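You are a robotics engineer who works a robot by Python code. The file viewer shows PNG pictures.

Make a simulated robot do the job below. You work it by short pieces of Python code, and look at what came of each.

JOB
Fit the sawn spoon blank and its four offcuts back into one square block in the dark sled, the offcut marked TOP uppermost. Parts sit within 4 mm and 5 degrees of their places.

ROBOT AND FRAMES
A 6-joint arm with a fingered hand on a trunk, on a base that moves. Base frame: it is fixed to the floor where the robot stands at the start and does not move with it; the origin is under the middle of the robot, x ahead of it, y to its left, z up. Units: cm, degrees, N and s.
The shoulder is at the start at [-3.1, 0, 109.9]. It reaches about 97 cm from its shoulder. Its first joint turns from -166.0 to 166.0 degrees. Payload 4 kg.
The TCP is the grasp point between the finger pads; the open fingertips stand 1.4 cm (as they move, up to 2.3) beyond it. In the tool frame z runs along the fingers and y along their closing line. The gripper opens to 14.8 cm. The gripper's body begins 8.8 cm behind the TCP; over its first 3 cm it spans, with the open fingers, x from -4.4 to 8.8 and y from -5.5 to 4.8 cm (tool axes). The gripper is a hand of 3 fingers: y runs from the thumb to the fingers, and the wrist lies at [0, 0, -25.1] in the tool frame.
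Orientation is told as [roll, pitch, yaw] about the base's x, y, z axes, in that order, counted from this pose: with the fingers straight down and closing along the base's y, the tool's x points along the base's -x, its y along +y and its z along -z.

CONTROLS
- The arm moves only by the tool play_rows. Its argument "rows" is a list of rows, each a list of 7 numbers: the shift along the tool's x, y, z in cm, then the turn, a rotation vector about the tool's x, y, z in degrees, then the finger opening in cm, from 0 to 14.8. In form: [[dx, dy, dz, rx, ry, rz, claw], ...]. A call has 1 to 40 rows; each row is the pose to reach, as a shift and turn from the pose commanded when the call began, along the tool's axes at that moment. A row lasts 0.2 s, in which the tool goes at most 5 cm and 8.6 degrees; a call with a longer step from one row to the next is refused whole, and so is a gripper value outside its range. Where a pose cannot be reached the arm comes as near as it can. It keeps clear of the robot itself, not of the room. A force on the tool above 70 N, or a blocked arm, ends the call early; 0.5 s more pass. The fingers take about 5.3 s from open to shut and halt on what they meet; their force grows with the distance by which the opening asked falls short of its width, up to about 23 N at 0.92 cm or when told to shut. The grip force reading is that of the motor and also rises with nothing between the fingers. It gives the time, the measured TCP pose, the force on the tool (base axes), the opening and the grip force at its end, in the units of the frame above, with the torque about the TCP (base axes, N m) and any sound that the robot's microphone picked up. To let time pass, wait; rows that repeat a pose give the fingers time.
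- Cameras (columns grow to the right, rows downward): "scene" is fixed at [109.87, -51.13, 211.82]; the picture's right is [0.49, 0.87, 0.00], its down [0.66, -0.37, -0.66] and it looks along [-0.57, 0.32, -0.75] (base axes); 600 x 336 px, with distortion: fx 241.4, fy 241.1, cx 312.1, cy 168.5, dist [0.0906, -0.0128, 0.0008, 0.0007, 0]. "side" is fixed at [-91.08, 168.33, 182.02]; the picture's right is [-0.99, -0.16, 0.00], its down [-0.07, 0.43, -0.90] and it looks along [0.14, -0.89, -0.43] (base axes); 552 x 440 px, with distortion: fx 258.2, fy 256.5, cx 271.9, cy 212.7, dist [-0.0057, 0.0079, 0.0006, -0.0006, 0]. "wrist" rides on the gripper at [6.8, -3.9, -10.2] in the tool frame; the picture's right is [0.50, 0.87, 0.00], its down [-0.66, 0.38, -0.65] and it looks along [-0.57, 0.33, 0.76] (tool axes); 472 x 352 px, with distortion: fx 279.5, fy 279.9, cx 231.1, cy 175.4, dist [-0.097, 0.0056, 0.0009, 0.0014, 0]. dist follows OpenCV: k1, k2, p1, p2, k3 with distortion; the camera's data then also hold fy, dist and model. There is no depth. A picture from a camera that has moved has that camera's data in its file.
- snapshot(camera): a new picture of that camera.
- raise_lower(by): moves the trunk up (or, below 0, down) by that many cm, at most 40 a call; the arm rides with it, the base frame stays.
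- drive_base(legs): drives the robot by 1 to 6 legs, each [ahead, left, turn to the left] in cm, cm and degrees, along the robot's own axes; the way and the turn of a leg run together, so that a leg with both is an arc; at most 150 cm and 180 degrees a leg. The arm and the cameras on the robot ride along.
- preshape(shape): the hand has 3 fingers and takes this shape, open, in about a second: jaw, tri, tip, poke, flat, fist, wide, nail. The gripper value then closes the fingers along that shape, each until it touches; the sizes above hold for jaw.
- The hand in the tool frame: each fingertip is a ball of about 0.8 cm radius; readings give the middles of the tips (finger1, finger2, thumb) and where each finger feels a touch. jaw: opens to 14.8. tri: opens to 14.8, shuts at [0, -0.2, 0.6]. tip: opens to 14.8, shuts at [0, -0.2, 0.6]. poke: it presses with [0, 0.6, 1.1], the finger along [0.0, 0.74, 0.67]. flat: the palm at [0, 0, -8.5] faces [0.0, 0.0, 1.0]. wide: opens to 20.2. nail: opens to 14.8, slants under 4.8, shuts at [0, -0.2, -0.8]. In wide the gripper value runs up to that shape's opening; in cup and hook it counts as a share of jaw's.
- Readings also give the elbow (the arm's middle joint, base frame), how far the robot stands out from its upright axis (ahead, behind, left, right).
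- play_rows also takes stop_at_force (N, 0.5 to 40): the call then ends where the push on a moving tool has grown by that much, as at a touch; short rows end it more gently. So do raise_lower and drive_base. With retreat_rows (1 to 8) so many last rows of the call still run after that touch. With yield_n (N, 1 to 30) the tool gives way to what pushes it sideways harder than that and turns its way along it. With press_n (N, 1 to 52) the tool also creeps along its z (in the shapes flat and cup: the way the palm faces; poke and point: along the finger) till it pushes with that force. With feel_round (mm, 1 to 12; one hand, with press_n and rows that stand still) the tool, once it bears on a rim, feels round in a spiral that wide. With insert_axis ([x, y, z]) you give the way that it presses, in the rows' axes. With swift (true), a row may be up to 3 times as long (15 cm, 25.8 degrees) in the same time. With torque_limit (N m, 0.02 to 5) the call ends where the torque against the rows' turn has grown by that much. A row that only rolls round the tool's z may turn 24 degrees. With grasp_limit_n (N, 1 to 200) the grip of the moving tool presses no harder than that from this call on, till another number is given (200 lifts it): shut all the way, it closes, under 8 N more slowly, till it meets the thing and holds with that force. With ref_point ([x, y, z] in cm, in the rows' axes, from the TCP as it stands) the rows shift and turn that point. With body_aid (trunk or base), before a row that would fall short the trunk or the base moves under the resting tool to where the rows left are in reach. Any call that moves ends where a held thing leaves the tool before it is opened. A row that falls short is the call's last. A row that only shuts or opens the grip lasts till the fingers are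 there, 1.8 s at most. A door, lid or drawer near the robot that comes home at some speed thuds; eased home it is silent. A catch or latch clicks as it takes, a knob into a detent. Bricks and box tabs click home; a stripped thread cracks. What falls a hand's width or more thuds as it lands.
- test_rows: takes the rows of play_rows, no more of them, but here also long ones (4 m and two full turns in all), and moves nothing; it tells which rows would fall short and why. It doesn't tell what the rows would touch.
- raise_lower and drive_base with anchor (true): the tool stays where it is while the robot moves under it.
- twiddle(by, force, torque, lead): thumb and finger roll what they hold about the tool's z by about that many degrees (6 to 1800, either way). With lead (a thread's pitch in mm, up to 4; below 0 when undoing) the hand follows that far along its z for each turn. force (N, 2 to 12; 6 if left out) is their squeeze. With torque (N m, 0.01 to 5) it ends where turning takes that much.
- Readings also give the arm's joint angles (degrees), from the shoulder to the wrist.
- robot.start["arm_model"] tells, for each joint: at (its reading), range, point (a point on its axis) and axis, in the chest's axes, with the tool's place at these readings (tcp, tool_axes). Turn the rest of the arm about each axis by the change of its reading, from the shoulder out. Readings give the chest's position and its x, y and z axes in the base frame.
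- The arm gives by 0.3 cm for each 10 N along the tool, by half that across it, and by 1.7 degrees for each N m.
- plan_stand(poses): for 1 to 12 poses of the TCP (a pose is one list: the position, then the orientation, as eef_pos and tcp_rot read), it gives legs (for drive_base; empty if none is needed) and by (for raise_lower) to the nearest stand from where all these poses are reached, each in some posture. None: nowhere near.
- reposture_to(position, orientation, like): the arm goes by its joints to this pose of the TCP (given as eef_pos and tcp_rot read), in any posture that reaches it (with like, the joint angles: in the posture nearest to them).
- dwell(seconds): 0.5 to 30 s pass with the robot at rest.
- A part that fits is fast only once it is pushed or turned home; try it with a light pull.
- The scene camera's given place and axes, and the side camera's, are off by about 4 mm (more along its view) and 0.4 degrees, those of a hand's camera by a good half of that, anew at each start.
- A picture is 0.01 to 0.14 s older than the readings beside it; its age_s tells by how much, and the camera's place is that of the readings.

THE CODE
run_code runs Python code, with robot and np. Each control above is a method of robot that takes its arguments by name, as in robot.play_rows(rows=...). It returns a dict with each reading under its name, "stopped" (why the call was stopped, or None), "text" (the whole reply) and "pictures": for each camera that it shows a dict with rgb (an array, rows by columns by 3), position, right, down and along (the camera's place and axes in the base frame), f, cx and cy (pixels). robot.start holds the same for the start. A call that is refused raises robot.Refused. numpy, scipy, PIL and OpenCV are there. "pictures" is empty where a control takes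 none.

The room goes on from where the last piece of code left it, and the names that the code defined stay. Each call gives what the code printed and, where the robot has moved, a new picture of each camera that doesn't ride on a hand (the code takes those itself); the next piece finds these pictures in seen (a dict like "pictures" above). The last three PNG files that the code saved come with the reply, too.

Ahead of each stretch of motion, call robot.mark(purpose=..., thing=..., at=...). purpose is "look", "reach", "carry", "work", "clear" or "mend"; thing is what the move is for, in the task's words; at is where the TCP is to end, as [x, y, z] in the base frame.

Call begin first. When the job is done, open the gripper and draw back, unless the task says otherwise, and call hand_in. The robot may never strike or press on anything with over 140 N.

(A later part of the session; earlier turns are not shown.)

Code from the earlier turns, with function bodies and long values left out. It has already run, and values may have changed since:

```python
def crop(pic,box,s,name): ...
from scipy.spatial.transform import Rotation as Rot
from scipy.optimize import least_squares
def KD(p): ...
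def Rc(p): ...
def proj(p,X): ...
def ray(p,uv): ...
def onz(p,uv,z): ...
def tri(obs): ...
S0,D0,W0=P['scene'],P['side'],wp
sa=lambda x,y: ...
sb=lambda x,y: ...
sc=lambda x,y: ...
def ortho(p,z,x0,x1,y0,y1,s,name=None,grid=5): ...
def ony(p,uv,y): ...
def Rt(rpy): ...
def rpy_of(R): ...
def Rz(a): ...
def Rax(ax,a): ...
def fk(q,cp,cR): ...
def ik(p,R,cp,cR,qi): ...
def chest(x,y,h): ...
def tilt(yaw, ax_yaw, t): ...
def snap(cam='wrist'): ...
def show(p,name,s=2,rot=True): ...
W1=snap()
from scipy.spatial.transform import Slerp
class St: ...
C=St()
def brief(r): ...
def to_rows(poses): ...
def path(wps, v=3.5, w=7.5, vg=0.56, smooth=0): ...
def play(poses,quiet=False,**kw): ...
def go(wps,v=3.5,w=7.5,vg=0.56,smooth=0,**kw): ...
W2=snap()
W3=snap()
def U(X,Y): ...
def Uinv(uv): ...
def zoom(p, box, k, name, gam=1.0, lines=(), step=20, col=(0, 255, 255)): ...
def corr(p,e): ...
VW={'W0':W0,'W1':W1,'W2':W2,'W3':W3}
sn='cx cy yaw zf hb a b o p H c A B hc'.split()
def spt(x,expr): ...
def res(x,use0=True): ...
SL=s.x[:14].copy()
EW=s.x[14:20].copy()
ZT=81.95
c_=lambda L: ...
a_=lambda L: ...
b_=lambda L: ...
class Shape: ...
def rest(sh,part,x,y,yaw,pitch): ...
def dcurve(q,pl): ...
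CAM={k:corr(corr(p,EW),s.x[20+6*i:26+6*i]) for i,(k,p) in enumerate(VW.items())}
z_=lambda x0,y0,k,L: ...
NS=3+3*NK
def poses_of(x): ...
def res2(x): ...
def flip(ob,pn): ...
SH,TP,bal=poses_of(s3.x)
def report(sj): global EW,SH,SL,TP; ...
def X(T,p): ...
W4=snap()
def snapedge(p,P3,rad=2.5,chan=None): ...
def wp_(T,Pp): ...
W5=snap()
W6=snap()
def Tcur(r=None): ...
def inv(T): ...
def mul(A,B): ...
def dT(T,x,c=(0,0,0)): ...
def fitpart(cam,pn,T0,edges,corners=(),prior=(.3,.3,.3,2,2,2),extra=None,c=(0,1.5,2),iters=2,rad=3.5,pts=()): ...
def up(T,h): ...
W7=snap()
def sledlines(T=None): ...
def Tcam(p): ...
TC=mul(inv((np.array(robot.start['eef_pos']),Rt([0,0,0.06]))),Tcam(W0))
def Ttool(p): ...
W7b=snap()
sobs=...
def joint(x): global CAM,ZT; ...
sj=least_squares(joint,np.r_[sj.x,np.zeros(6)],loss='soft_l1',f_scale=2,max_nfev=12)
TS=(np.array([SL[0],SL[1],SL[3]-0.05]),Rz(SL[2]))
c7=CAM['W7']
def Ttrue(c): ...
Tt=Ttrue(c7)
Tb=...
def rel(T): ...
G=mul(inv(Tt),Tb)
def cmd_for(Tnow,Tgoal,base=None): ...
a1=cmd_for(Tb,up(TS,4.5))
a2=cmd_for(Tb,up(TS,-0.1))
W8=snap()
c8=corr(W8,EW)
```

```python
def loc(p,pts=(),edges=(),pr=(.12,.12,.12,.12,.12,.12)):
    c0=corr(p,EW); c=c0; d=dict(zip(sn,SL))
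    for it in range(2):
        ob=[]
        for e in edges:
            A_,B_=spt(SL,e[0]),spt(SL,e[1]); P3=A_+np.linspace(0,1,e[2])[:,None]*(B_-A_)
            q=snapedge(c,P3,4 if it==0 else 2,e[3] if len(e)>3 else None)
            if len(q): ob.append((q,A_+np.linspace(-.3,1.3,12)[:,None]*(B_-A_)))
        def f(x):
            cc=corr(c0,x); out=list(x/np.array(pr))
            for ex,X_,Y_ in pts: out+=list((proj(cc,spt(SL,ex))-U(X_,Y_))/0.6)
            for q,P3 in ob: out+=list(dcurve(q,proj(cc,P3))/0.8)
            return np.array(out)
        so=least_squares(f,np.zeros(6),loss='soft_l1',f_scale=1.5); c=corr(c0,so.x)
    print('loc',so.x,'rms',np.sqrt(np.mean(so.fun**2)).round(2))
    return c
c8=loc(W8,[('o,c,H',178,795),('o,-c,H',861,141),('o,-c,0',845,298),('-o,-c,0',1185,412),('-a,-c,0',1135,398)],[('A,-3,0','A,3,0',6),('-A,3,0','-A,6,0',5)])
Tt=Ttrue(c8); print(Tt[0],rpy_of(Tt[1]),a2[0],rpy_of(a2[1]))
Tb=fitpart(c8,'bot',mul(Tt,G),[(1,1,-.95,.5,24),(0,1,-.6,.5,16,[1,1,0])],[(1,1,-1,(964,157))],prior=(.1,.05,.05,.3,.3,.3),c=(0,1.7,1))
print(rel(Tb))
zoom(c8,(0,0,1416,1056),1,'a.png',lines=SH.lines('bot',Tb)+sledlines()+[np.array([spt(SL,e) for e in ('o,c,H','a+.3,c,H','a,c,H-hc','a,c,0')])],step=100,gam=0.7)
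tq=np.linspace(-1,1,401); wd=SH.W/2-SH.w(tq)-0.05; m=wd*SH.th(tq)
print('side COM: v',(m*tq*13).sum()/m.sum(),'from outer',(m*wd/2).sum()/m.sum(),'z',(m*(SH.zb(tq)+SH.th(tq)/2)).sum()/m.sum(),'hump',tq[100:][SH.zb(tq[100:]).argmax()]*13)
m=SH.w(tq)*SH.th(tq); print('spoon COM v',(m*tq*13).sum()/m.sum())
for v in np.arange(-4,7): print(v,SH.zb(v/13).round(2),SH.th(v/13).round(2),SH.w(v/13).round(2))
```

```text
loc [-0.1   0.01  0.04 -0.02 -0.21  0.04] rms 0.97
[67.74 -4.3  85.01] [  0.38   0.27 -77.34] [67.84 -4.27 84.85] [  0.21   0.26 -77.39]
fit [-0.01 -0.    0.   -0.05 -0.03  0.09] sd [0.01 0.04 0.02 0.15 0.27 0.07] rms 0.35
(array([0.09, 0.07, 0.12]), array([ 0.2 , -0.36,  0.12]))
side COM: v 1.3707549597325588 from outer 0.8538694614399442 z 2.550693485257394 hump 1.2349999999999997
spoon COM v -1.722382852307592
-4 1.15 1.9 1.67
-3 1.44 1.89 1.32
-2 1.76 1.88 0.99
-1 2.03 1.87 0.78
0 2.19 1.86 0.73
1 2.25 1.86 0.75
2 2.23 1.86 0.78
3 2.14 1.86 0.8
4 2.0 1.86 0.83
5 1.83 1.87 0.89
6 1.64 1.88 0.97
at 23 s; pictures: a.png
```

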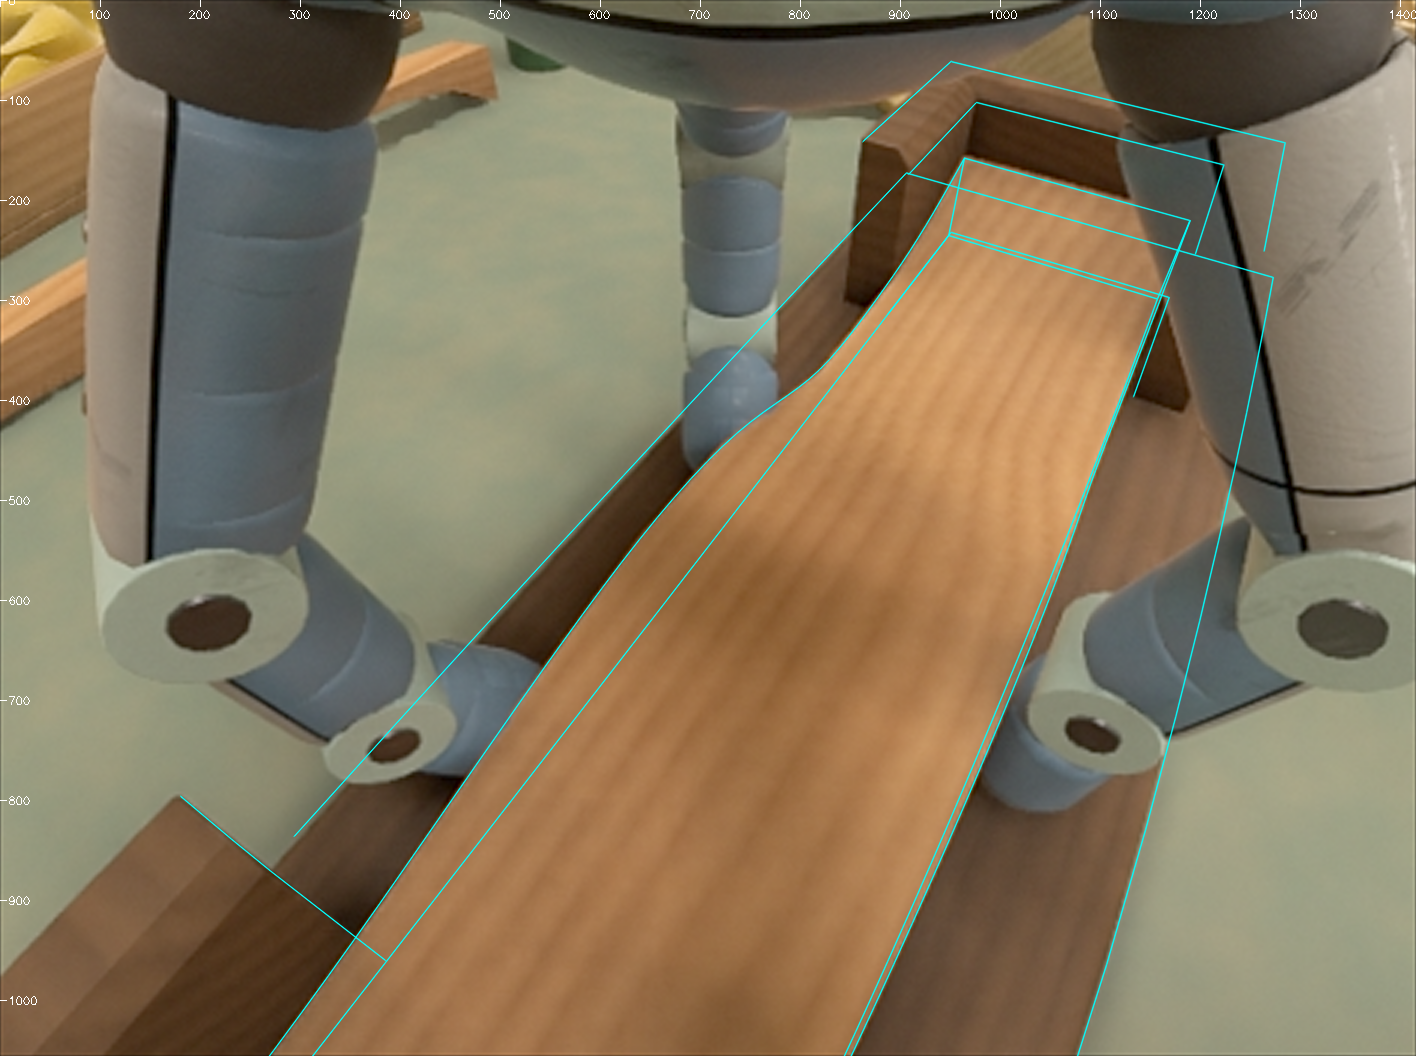

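```python
C.p=np.r_[a2[0][:2],85.0]; C.R=a2[1]
uS,vS=TS[1][:,0],TS[1][:,1]; ez=np.array([0,0,1.])
p1=C.p-0.08*uS-0.06*vS-0.06*ez
robot.mark(purpose='clear',thing='bottom offcut',at=(p1+5.5*ez).tolist())
r=play([(p1,C.R,6.0),(p1,C.R,9.4)]+[(p1+h*ez,C.R,9.4) for h in (1,3,5.5)])
W9=snap()
gA=X(TP['A'],[-0.7,1.3,2.41]); RA=Rt([0,0,-90+28.35]); print(gA)
robot.mark(purpose='reach',thing='near side offcut',at=gA.tolist())
r=go([(np.array([65,14,91.5]),Rt([0,0,-68]),7.5),(gA+4.5*ez+0.3*RA[:,1],RA,6.0)],smooth=2)
W10=snap()
zoom(corr(W9,EW),(0,0,1416,1056),1,'a.png',lines=SH.lines('bot',TS)+sledlines(),step=100,gam=0.7)
zoom(corr(W10,EW),(0,0,1416,1056),1,'b.png',lines=sum([SH.lines(p,TP[p]) for p in ('A','sp','top')],[]),step=100)
```

```text
{'t': 24.6, 'stopped': None, 'eef_pos': [67.69, -4.43, 90.29], 'tcp_rot': [0.3, 0.2, -77.4], 'contact_force': [-0.6, 0.4, 1.1], 'ft_torque': [0.02, 0.03, -0.03], 'grip_width': 9.65, 'gripper_force': 0.1, 'fingertips': [[4.82, 2.79, 0.6], [-4.81, 2.74, 0.61], [-0.03, -5.44, 0.58]], 'joint angles': [-5.4, 14.7, 0.0, 124.7, -1.2, 31.5, -6.3]}
{"joints allow a turn about the tool's z of": [180.0, -160.0], 'trunk travel left (down, up)': [-25.1, 6.6]}
cmd-meas [0.08 0.09 0.15] [0.04 0.1  0.01]
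[62.62 28.03 83.98]
{'t': 27.0, 'stopped': None, 'eef_pos': [62.83, 28.1, 88.46], 'tcp_rot': [-0.2, -0.3, -61.7], 'contact_force': [1.1, 0.7, -0.5], 'ft_torque': [0.01, -0.01, -0.02], 'grip_width': 6.05, 'gripper_force': 0.1, 'fingertips': [[3.26, 1.72, 0.57], [-3.18, 1.88, 0.59], [0.07, -3.81, 0.62]], 'joint angles': [-47.0, 30.6, 0.0, 103.7, -10.3, 40.3, 26.3]}
{"joints allow a turn about the tool's z of": [140.0, -190.0], 'trunk travel left (down, up)': [-25.1, 6.6]}
cmd-meas [0.06 0.08 0.02] [ 0.36 -0.03  0.05]
at 27 s; pictures: scene, side, a.png, b.png
```

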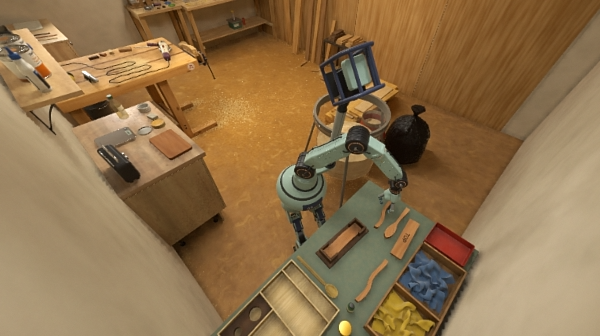

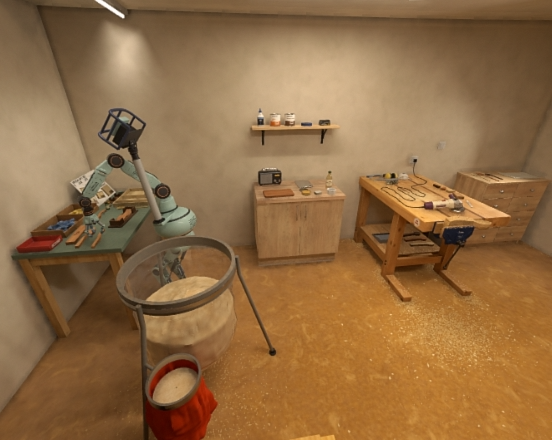

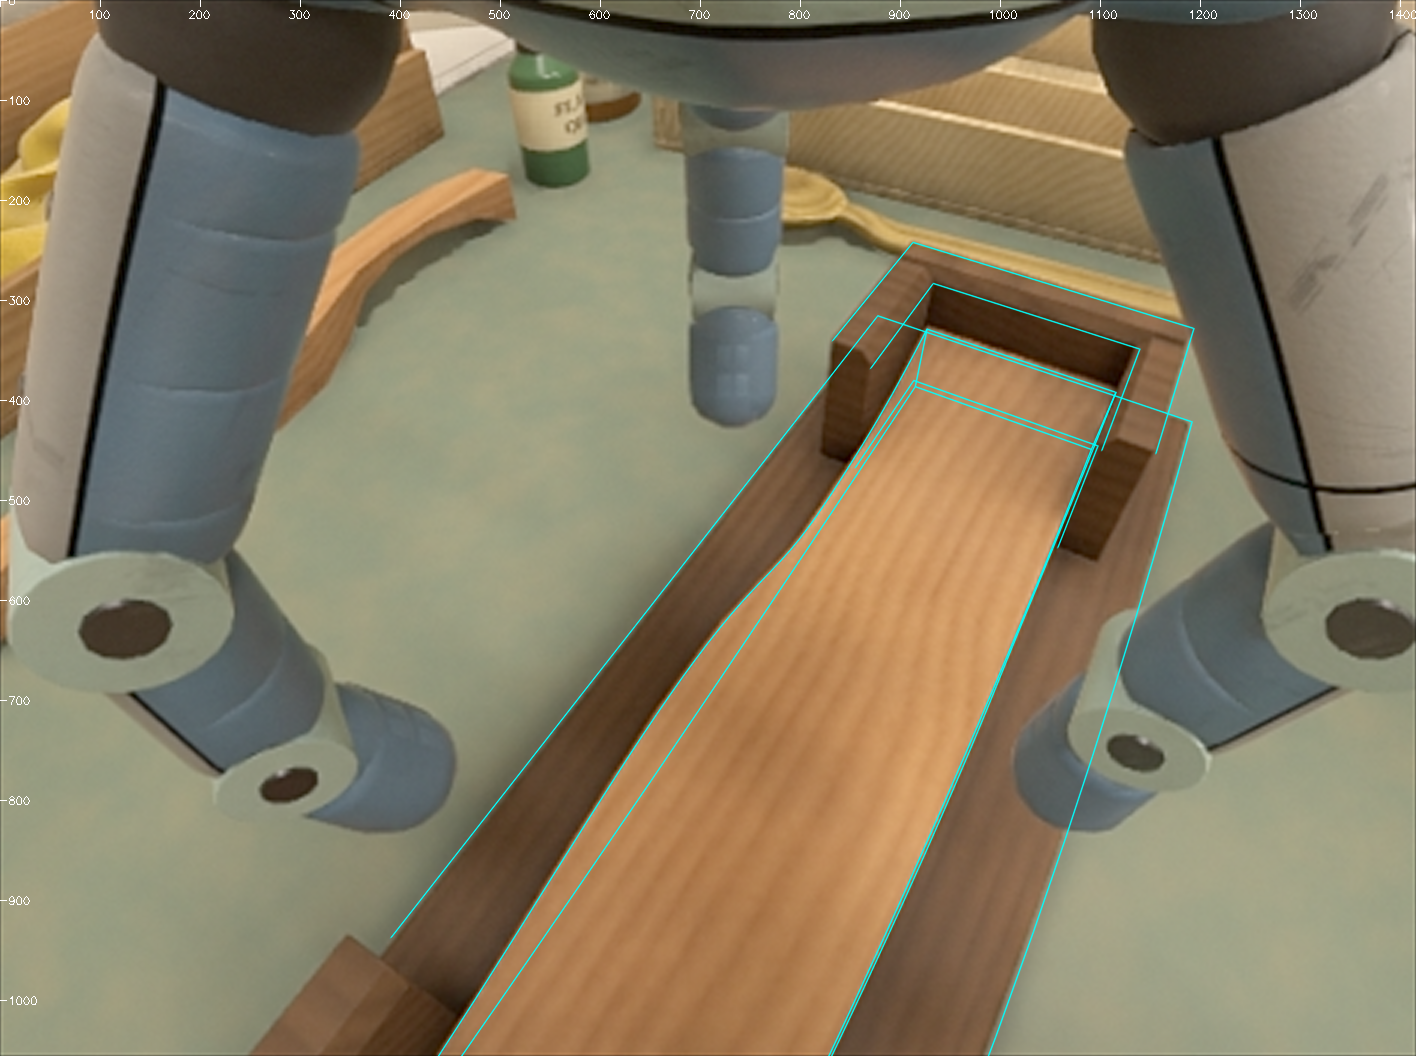

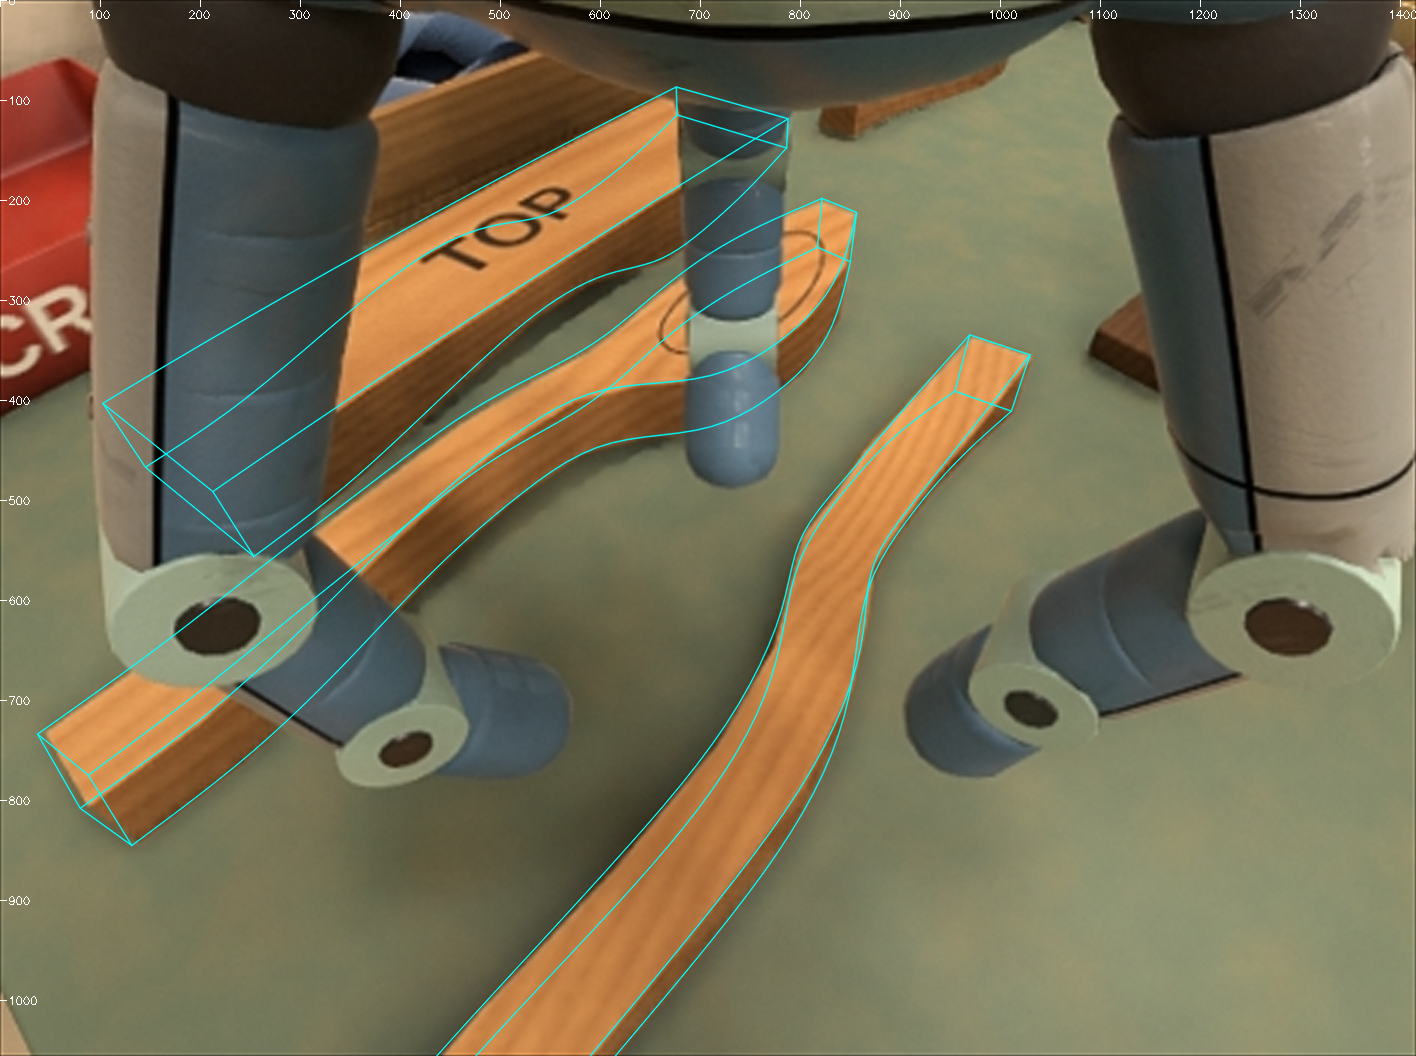

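```python
c10=corr(W10,EW); Ti=inv(Ttool(W10))
for XY,xp in (((1031,708),0.85),((1288,627),1.0)):
    o=X(Ti,c10['position']); d=Ti[1]@ray(c10,U(*XY)); print('thumb joint',o+d*(xp-o[0])/d[0])
TA=fitpart(c10,'A',TP['A'],[(1,0,-.95,.5,22),(0,1,.1,.45,8),(1,1,-.95,-.3,8,[1,1,0]),(1,1,.15,.5,8,[1,1,0])],[(1,0,-1,(969,335)),(1,1,-1,(1030,354))],prior=(.1,.2,.2,1,.1,.1))
gA2=X(TA,[-0.68,1.3,2.41]); print(gA,gA2,Ttool(W10)[0],C.p)
gA2=gA2+(C.p-Ttool(W10)[0])*np.array([1,1,0]); gA2[2]=84.02; print(gA2)
yA=RA[:,1]
ps=[(gA2+0.3*yA+h*ez,RA,g) for h,g in ((3,5.8),(1.5,5.5),(0.5,5.2),(0,5.0))]+[(gA2+0.15*yA,RA,4.4),(gA2+0.03*yA,RA,3.8),(gA2,RA,3.4),(gA2,RA,1.5)]
r=play(ps,grasp_limit_n=7)
W11=snap()
zoom(corr(W11,EW),(0,0,1416,1056),1,'a.png',lines=SH.lines('A',TA),step=100)
```

```text
thumb joint [ 0.85 -4.48 -1.21]
thumb joint [ 1.   -6.05 -4.26]
fit [-0.1  -0.1   0.02 -0.03 -0.01  0.04] sd [0.06 0.06 0.01 0.09 0.1  0.1 ] rms 0.85
[62.62 28.03 83.98] [62.65 27.94 83.89] [62.67 28.02 88.36] [62.89 28.18 88.48]
[62.87 28.09 84.02]
{'t': 29.5, 'stopped': None, 'eef_pos': [62.91, 28.01, 83.89], 'tcp_rot': [-0.1, -0.1, -61.8], 'contact_force': [0.3, 0.3, 0.4], 'ft_torque': [-0.04, 0.03, -0.04], 'grip_width': 2.92, 'gripper_force': 6.9, 'fingertips': [[1.19, 0.91, 0.27], [-1.23, 0.9, 0.31], [0.01, -2.19, 0.47]], 'joint angles': [-46.2, 35.5, 0.0, 104.1, -11.3, 34.9, 27.0]}
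{'touch': [[1.34, 0.23, 0.3], [-1.32, 0.27, 0.29], [-0.04, -1.53, 0.55]], "joints allow a turn about the tool's z of": [140.0, -200.0], 'trunk travel left (down, up)': [-25.1, 6.6]}
cmd-meas [-0.04  0.08  0.13] [ 0.14 -0.04  0.15]
at 30 s; pictures: scene, side, a.png
```

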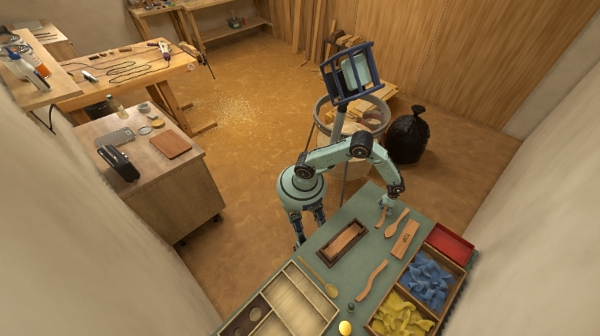

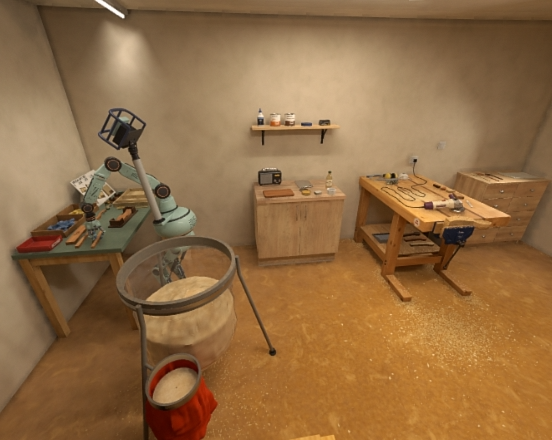

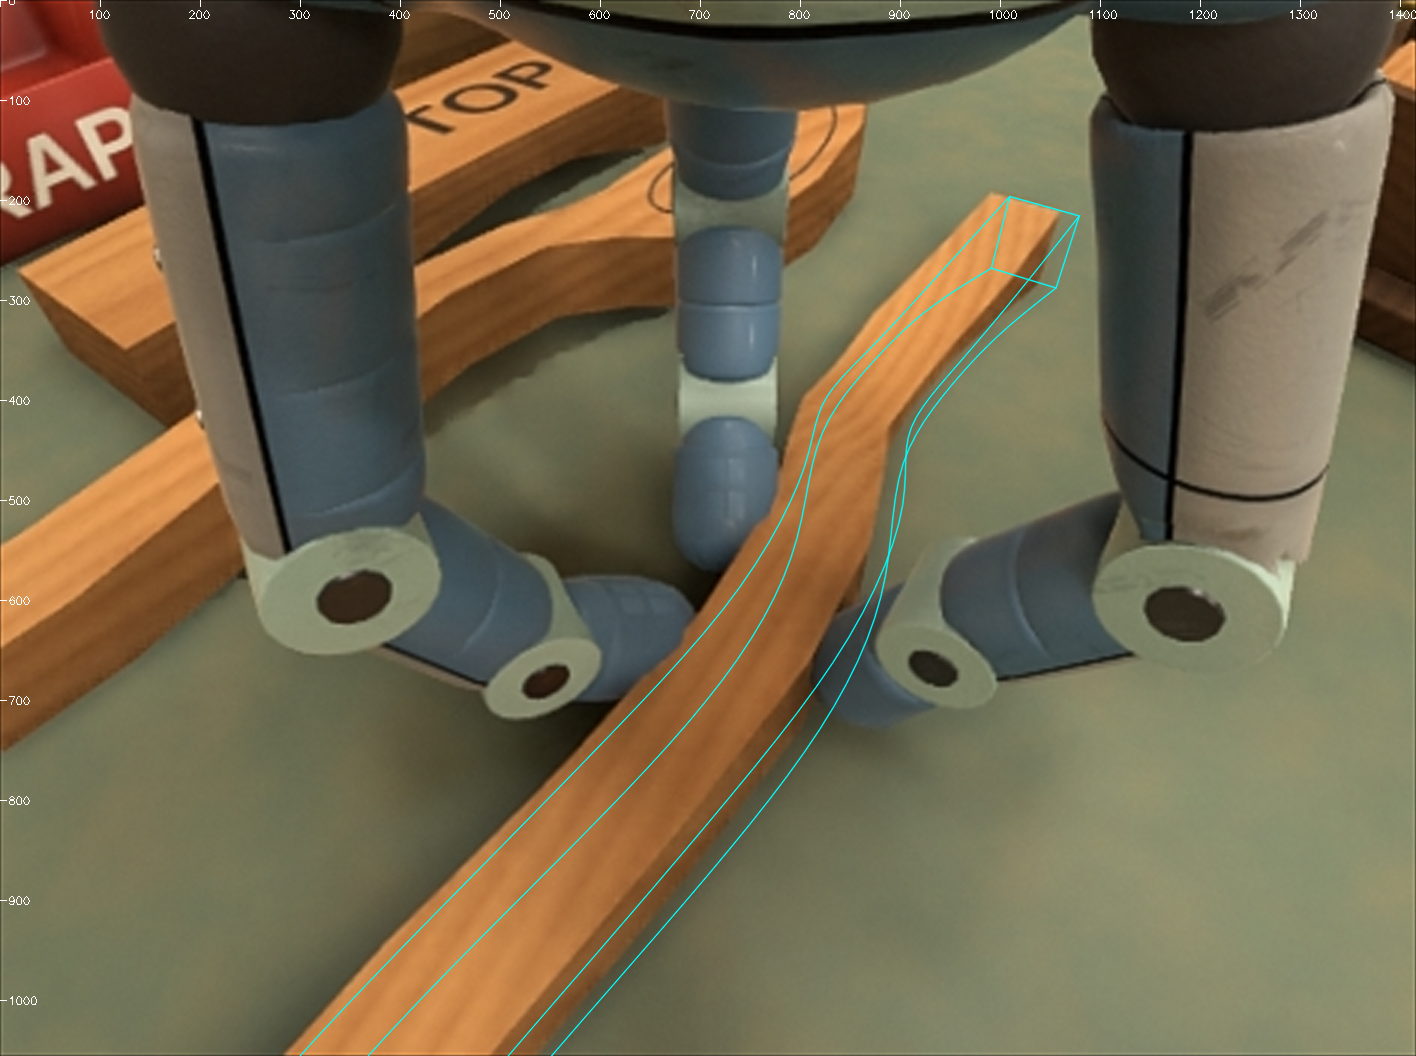

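```python
c11=corr(W11,EW); Tt=Ttool(W11)
def touchres(Tt,touch):
    def ex(T):
        out=[]
        for i,p in enumerate(touch):
            q=X(inv(T),X(Tt,p)); t=q[1]/13
            out.append((q[2]-(SH.zb(t)+(SH.th(t) if i==2 else 0)))/0.05)
        return out
    return ex
T0=(TA[0]+0.27*yA,TA[1])
TA1=fitpart(c11,'A',T0,[(1,0,-.95,-.1,12),(1,0,.22,.48,10),(1,1,-.95,-.3,8,[1,1,0]),(1,1,.18,.48,8,[1,1,0]),(0,1,.2,.48,8)],[(1,0,-1,(993,192)),(1,1,-1,(1062,209))],prior=(.15,.15,.3,1.5,3,.5),extra=touchres(Tt,C.last['touch']),c=(-1.5,1.3,3.2))
G=mul(inv(Tt),TA1); print(G)
for p in C.last['touch']+C.last['fingertips']:
    q=X(inv(G),p); print(q,'d',round(q[0]+2.9,2),'to edge',round(float(-SH.w(q[1]/13)-0.05-q[0]),2))
zoom(c11,(250,150,1150,1056),1.3,'a.png',lines=SH.lines('A',TA1),step=100)
zoom(c11,(560,440,960,780),3,'b.png',gam=0.6)
```

```text
fit [-0.04  0.2  -0.05  0.5  -0.12  0.72] sd [0.05 0.07 0.01 0.11 0.38 0.22] rms 1.09
(array([-1.19,  2.6 , -0.57]), array([[ 0.01,  1.  , -0.01],
       [-0.01, -0.01, -1.  ],
       [-1.  ,  0.01,  0.01]]))
[-0.83  2.57  2.34] d 2.07 to edge -0.01
[-0.85 -0.09  2.33] d 2.05 to edge 0.07
[-1.08  1.21  4.12] d 1.82 to edge 0.28
[-0.8   2.41  1.66] d 2.1 to edge -0.03
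[-0.87 -0.01  1.7 ] d 2.03 to edge 0.09
[-1.    1.27  4.78] d 1.9 to edge 0.19
at 30 s; pictures: a.png, b.png
```

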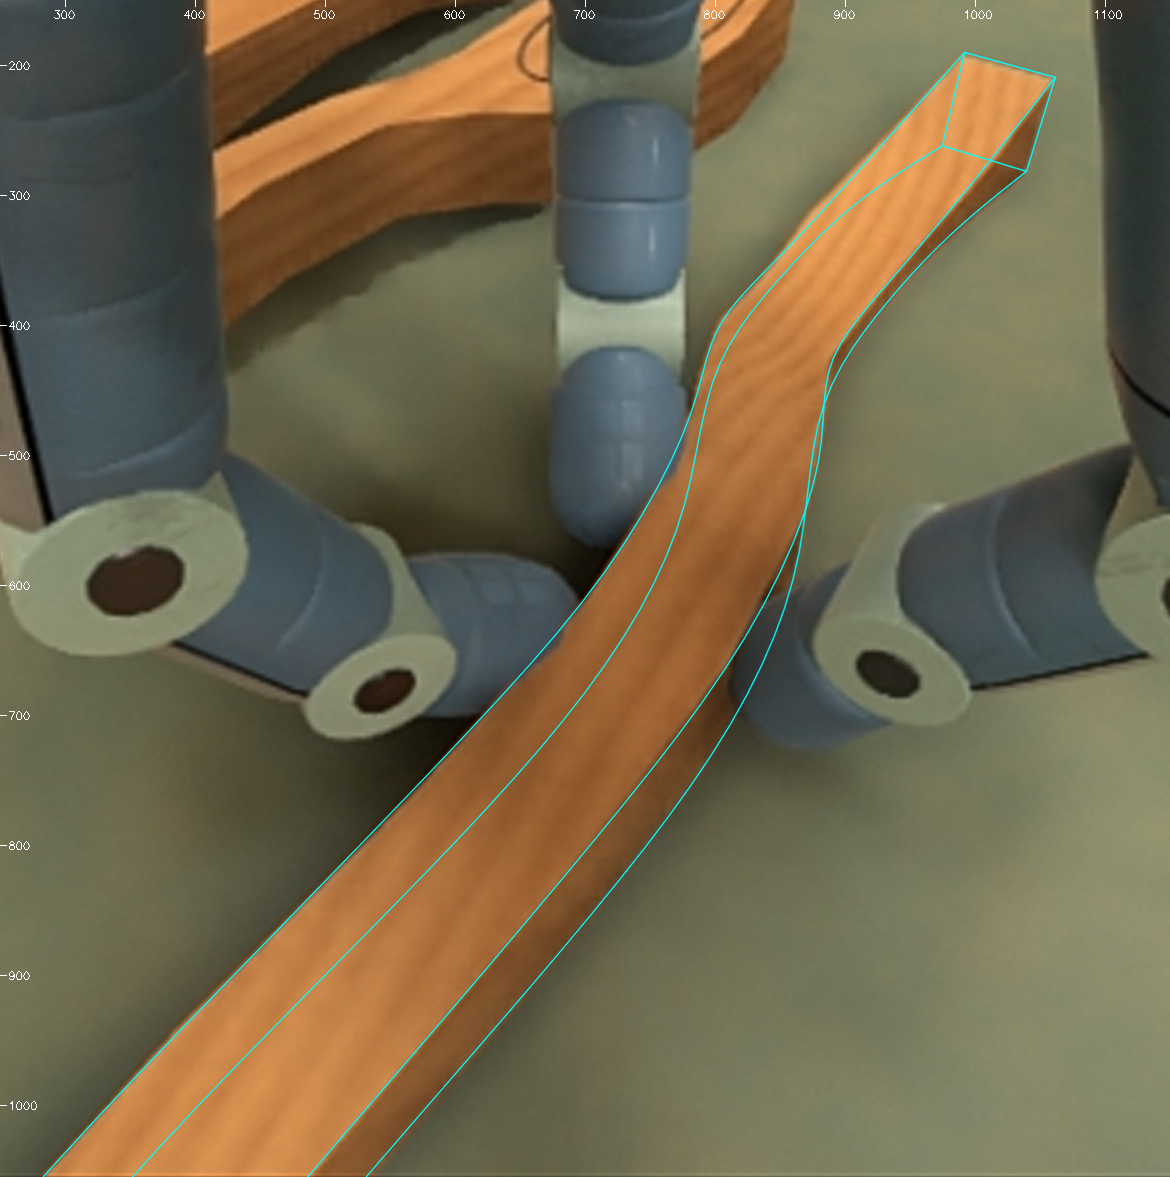

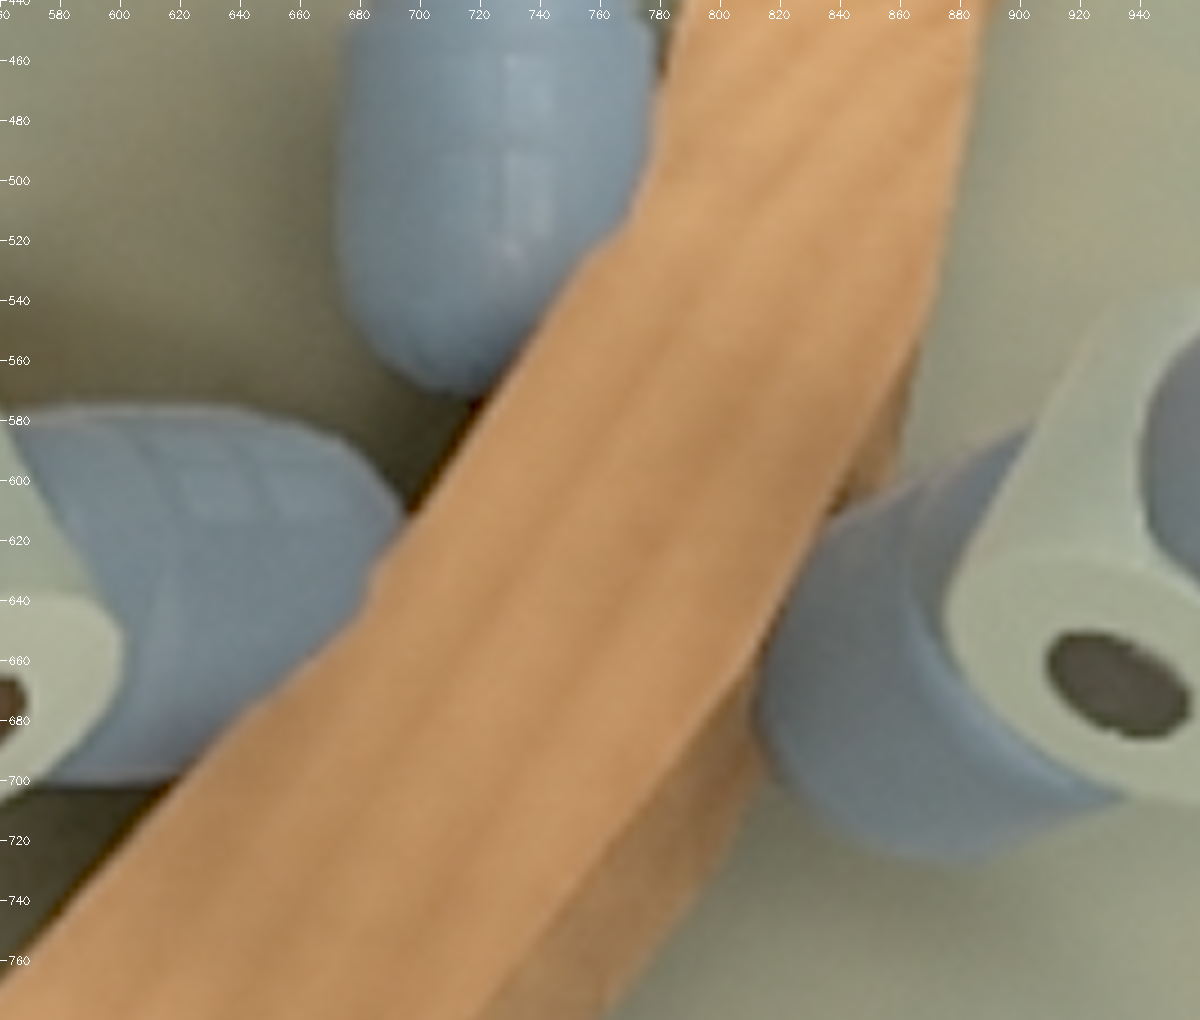

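```python
gA3=gA2-0.32*ez
robot.mark(purpose='mend',thing='near side offcut',at=gA3.tolist())
r=play([(gA2,RA,3.8),(gA3,RA,3.8),(gA3,RA,3.8),(gA3,RA,1.5)],grasp_limit_n=7)
W12=snap(); c12=corr(W12,EW); Tt=Ttool(W12)
Aedges=[(1,0,-.95,-.1,12),(1,0,.22,.48,10),(1,1,-.95,-.3,8,[1,1,0]),(1,1,.18,.48,8,[1,1,0]),(0,1,.2,.48,8)]
zoom(c12,(250,150,1150,1056),1.3,'a.png',lines=SH.lines('A',TA1),step=100)
zoom(c12,(940,150,1100,300),6,'b.png',step=10)
```

```text
{'t': 32.0, 'stopped': None, 'eef_pos': [62.85, 28.06, 83.61], 'tcp_rot': [-0.1, -0.1, -61.8], 'contact_force': [-0.2, -0.3, 0.2], 'ft_torque': [-0.01, 0.0, 0.01], 'grip_width': 2.51, 'gripper_force': 7.6, 'fingertips': [[1.12, 0.83, 0.33], [-1.18, 0.92, 0.37], [0.04, -2.16, 0.57]], 'joint angles': [-46.2, 35.8, 0.0, 104.1, -11.4, 34.5, 27.1]}
{'mean force': [-0.22, -0.02, -0.07], 'touch': [[1.16, 0.3, 0.44], [-1.22, 0.31, 0.47], [-0.03, -1.5, 0.55]], "joints allow a turn about the tool's z of": [140.0, -200.0], 'trunk travel left (down, up)': [-25.1, 6.6]}
cmd-meas [0.02 0.03 0.09] [ 0.14 -0.04  0.15]
at 32 s; pictures: scene, side, a.png, b.png
```

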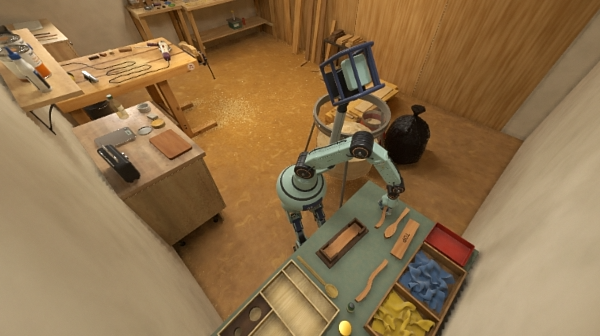

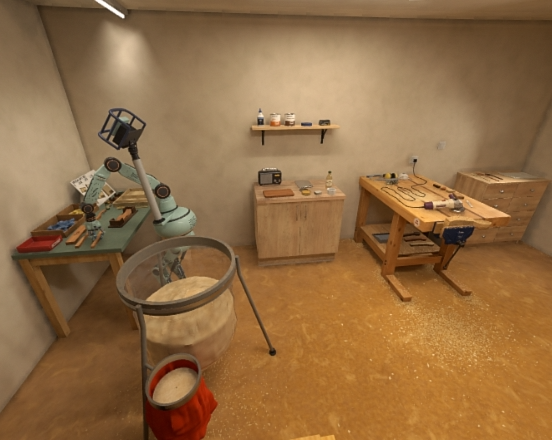

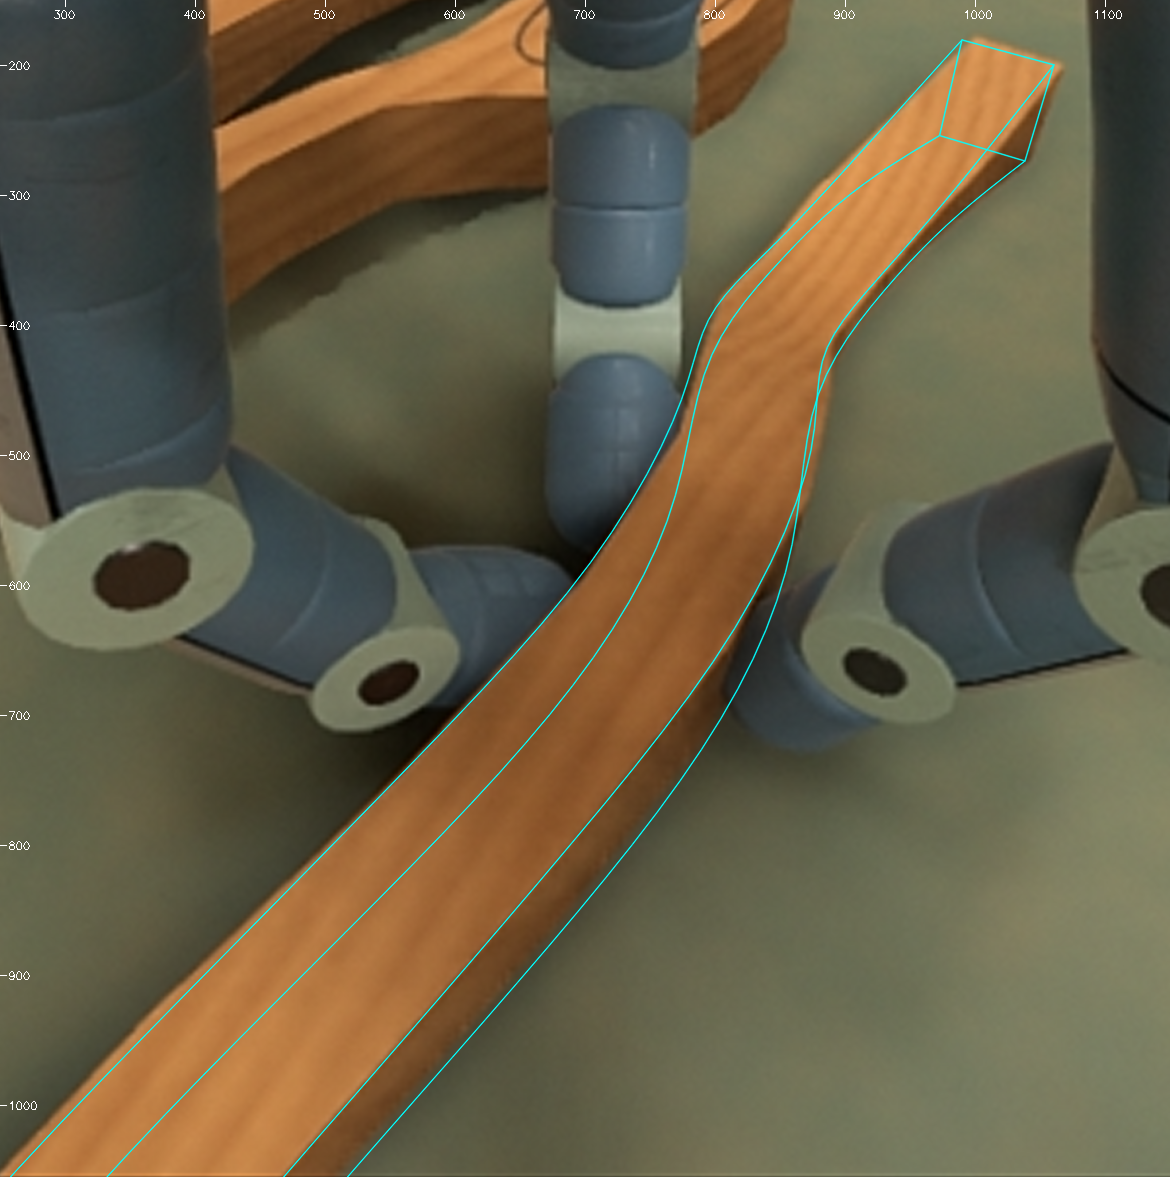

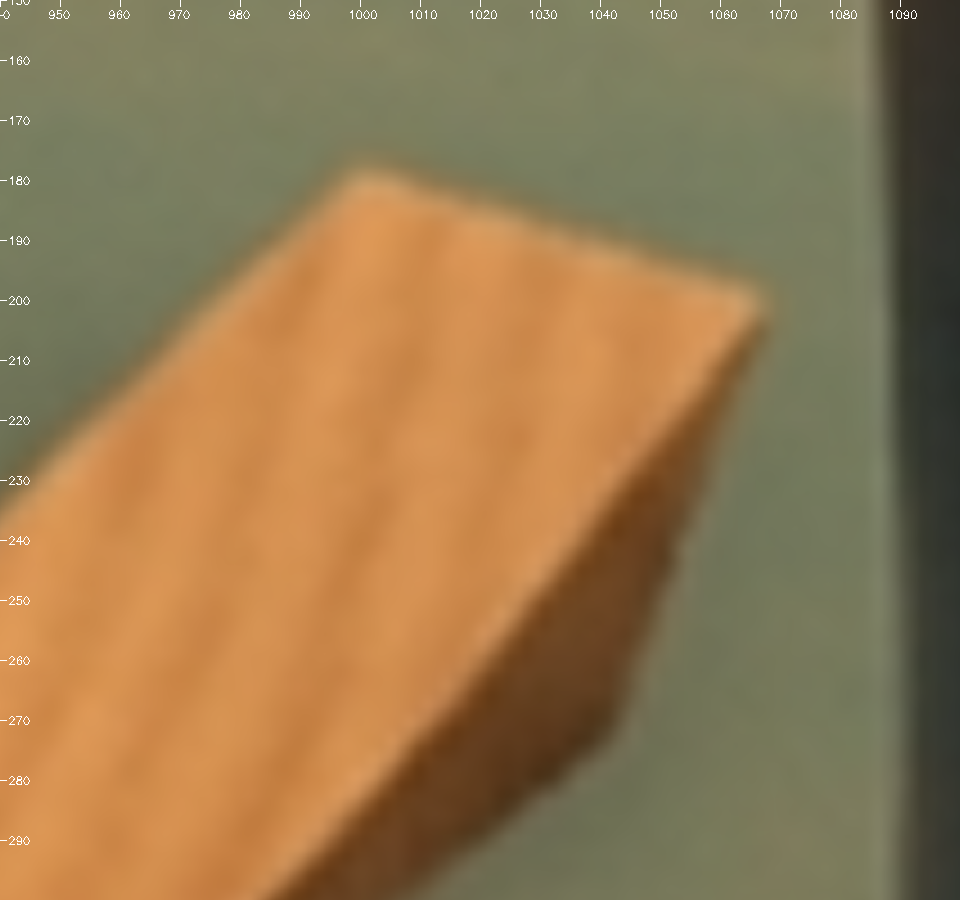

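```python
TA1=fitpart(c12,'A',TA1,Aedges,[(1,0,-1,(1000,176.5)),(1,1,-1,(1069,198.5)),(0,1,-1,(1043,272))],prior=(.15,.15,.3,1.5,3,.5),extra=touchres(Tt,C.last['touch']),c=(-1.5,1.3,3.2))
G=mul(inv(Tt),TA1)
for p in C.last['touch']+C.last['fingertips']:
    q=X(inv(G),p); print(q,'d',round(q[0]+2.9,2))
def rolled(piv,phi,u,z):
    R=Rax([0,1,0],-phi); return mul(TS,(np.array([u,0,z])-R@np.array(piv,float),R))
pivA=(-2.9,0,2.25)
Th=mul(rolled(pivA,47,-1.35,6.0),inv(G)); print(Th[0],rpy_of(Th[1]))
Tf=mul(rolled(pivA,47,-1.35,2.25),inv(G))
robot.mark(purpose='carry',thing='near side offcut',at=Tf[0].tolist())
Rm=Slerp([0,1],Rot.from_matrix([RA,Th[1]]))([0.1,0.9]).as_matrix()
C0=(C.p.copy(),C.R.copy())
ps=[(gA3+0.7*ez,RA,1.5),(gA3+2.2*ez,RA,1.5)]
C.p=ps[-1][0]
ps+=path([(gA3+np.array([0.4,-3,8]),Rm[0],1.5),(Th[0]+np.array([-.4,2,2.2]),Rm[1],1.5),(Th[0],Th[1],1.5)],v=3,w=5,smooth=2)
C.p=C0[0]
t=robot.test_rows(rows=to_rows(ps+[(Tf[0]+3*uS,Tf[1],1.5)]))['text']; print(t)
if t.startswith('every'):
    r=play(ps)
    W13=snap()
    zoom(corr(W13,EW),(0,0,1416,1056),1,'a.png',lines=SH.lines('A',mul(Ttool(W13),G))+sledlines(),step=100,gam=0.7)
    zoom(corr(W13,EW),(820,130,1120,480),3,'b.png',gam=0.6)
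```

```text
fit [ 0.06 -0.08  0.03 -0.54 -2.47  0.13] sd [0.04 0.06 0.01 0.09 0.35 0.18] rms 0.97
[-1.41  2.32  2.33] d 1.49
[-1.47 -0.06  2.33] d 1.43
[-1.45  1.13  4.14] d 1.45
[-1.32  2.28  1.8 ] d 1.58
[-1.4  -0.02  1.72] d 1.5
[-1.43  1.2   4.8 ] d 1.47
[66.15 -5.1  90.72] [-45.73   0.41 -78.38]
every row is in reach
fingertips at the last pose, as now bent (base frame): [[69.2, -3.4, 86.0], [69.6, -5.7, 86.0], [67.2, -4.9, 88.0]]
{'t': 35.4, 'stopped': None, 'eef_pos': [66.05, -5.19, 90.71], 'tcp_rot': [-46.1, 0.4, -78.3], 'contact_force': [-0.5, 0.7, -0.9], 'ft_torque': [0.0, -0.02, -0.02], 'grip_width': 2.48, 'gripper_force': 6.5, 'fingertips': [[1.12, 0.83, 0.33], [-1.12, 0.92, 0.43], [0.04, -2.16, 0.57]], 'joint angles': [-6.6, 40.2, 0.0, 90.0, -4.1, 87.1, -2.9]}
{'touch': [[1.18, 0.36, 0.47], [-1.24, 0.34, 0.36], [0.0, -1.54, 0.5]], "joints allow a turn about the tool's z of": [170.0, -170.0], 'trunk travel left (down, up)': [-25.1, 6.6]}
cmd-meas [0.1  0.09 0.01] [ 0.09 -0.36 -0.09]
at 35 s; pictures: scene, side, a.png, b.png
```

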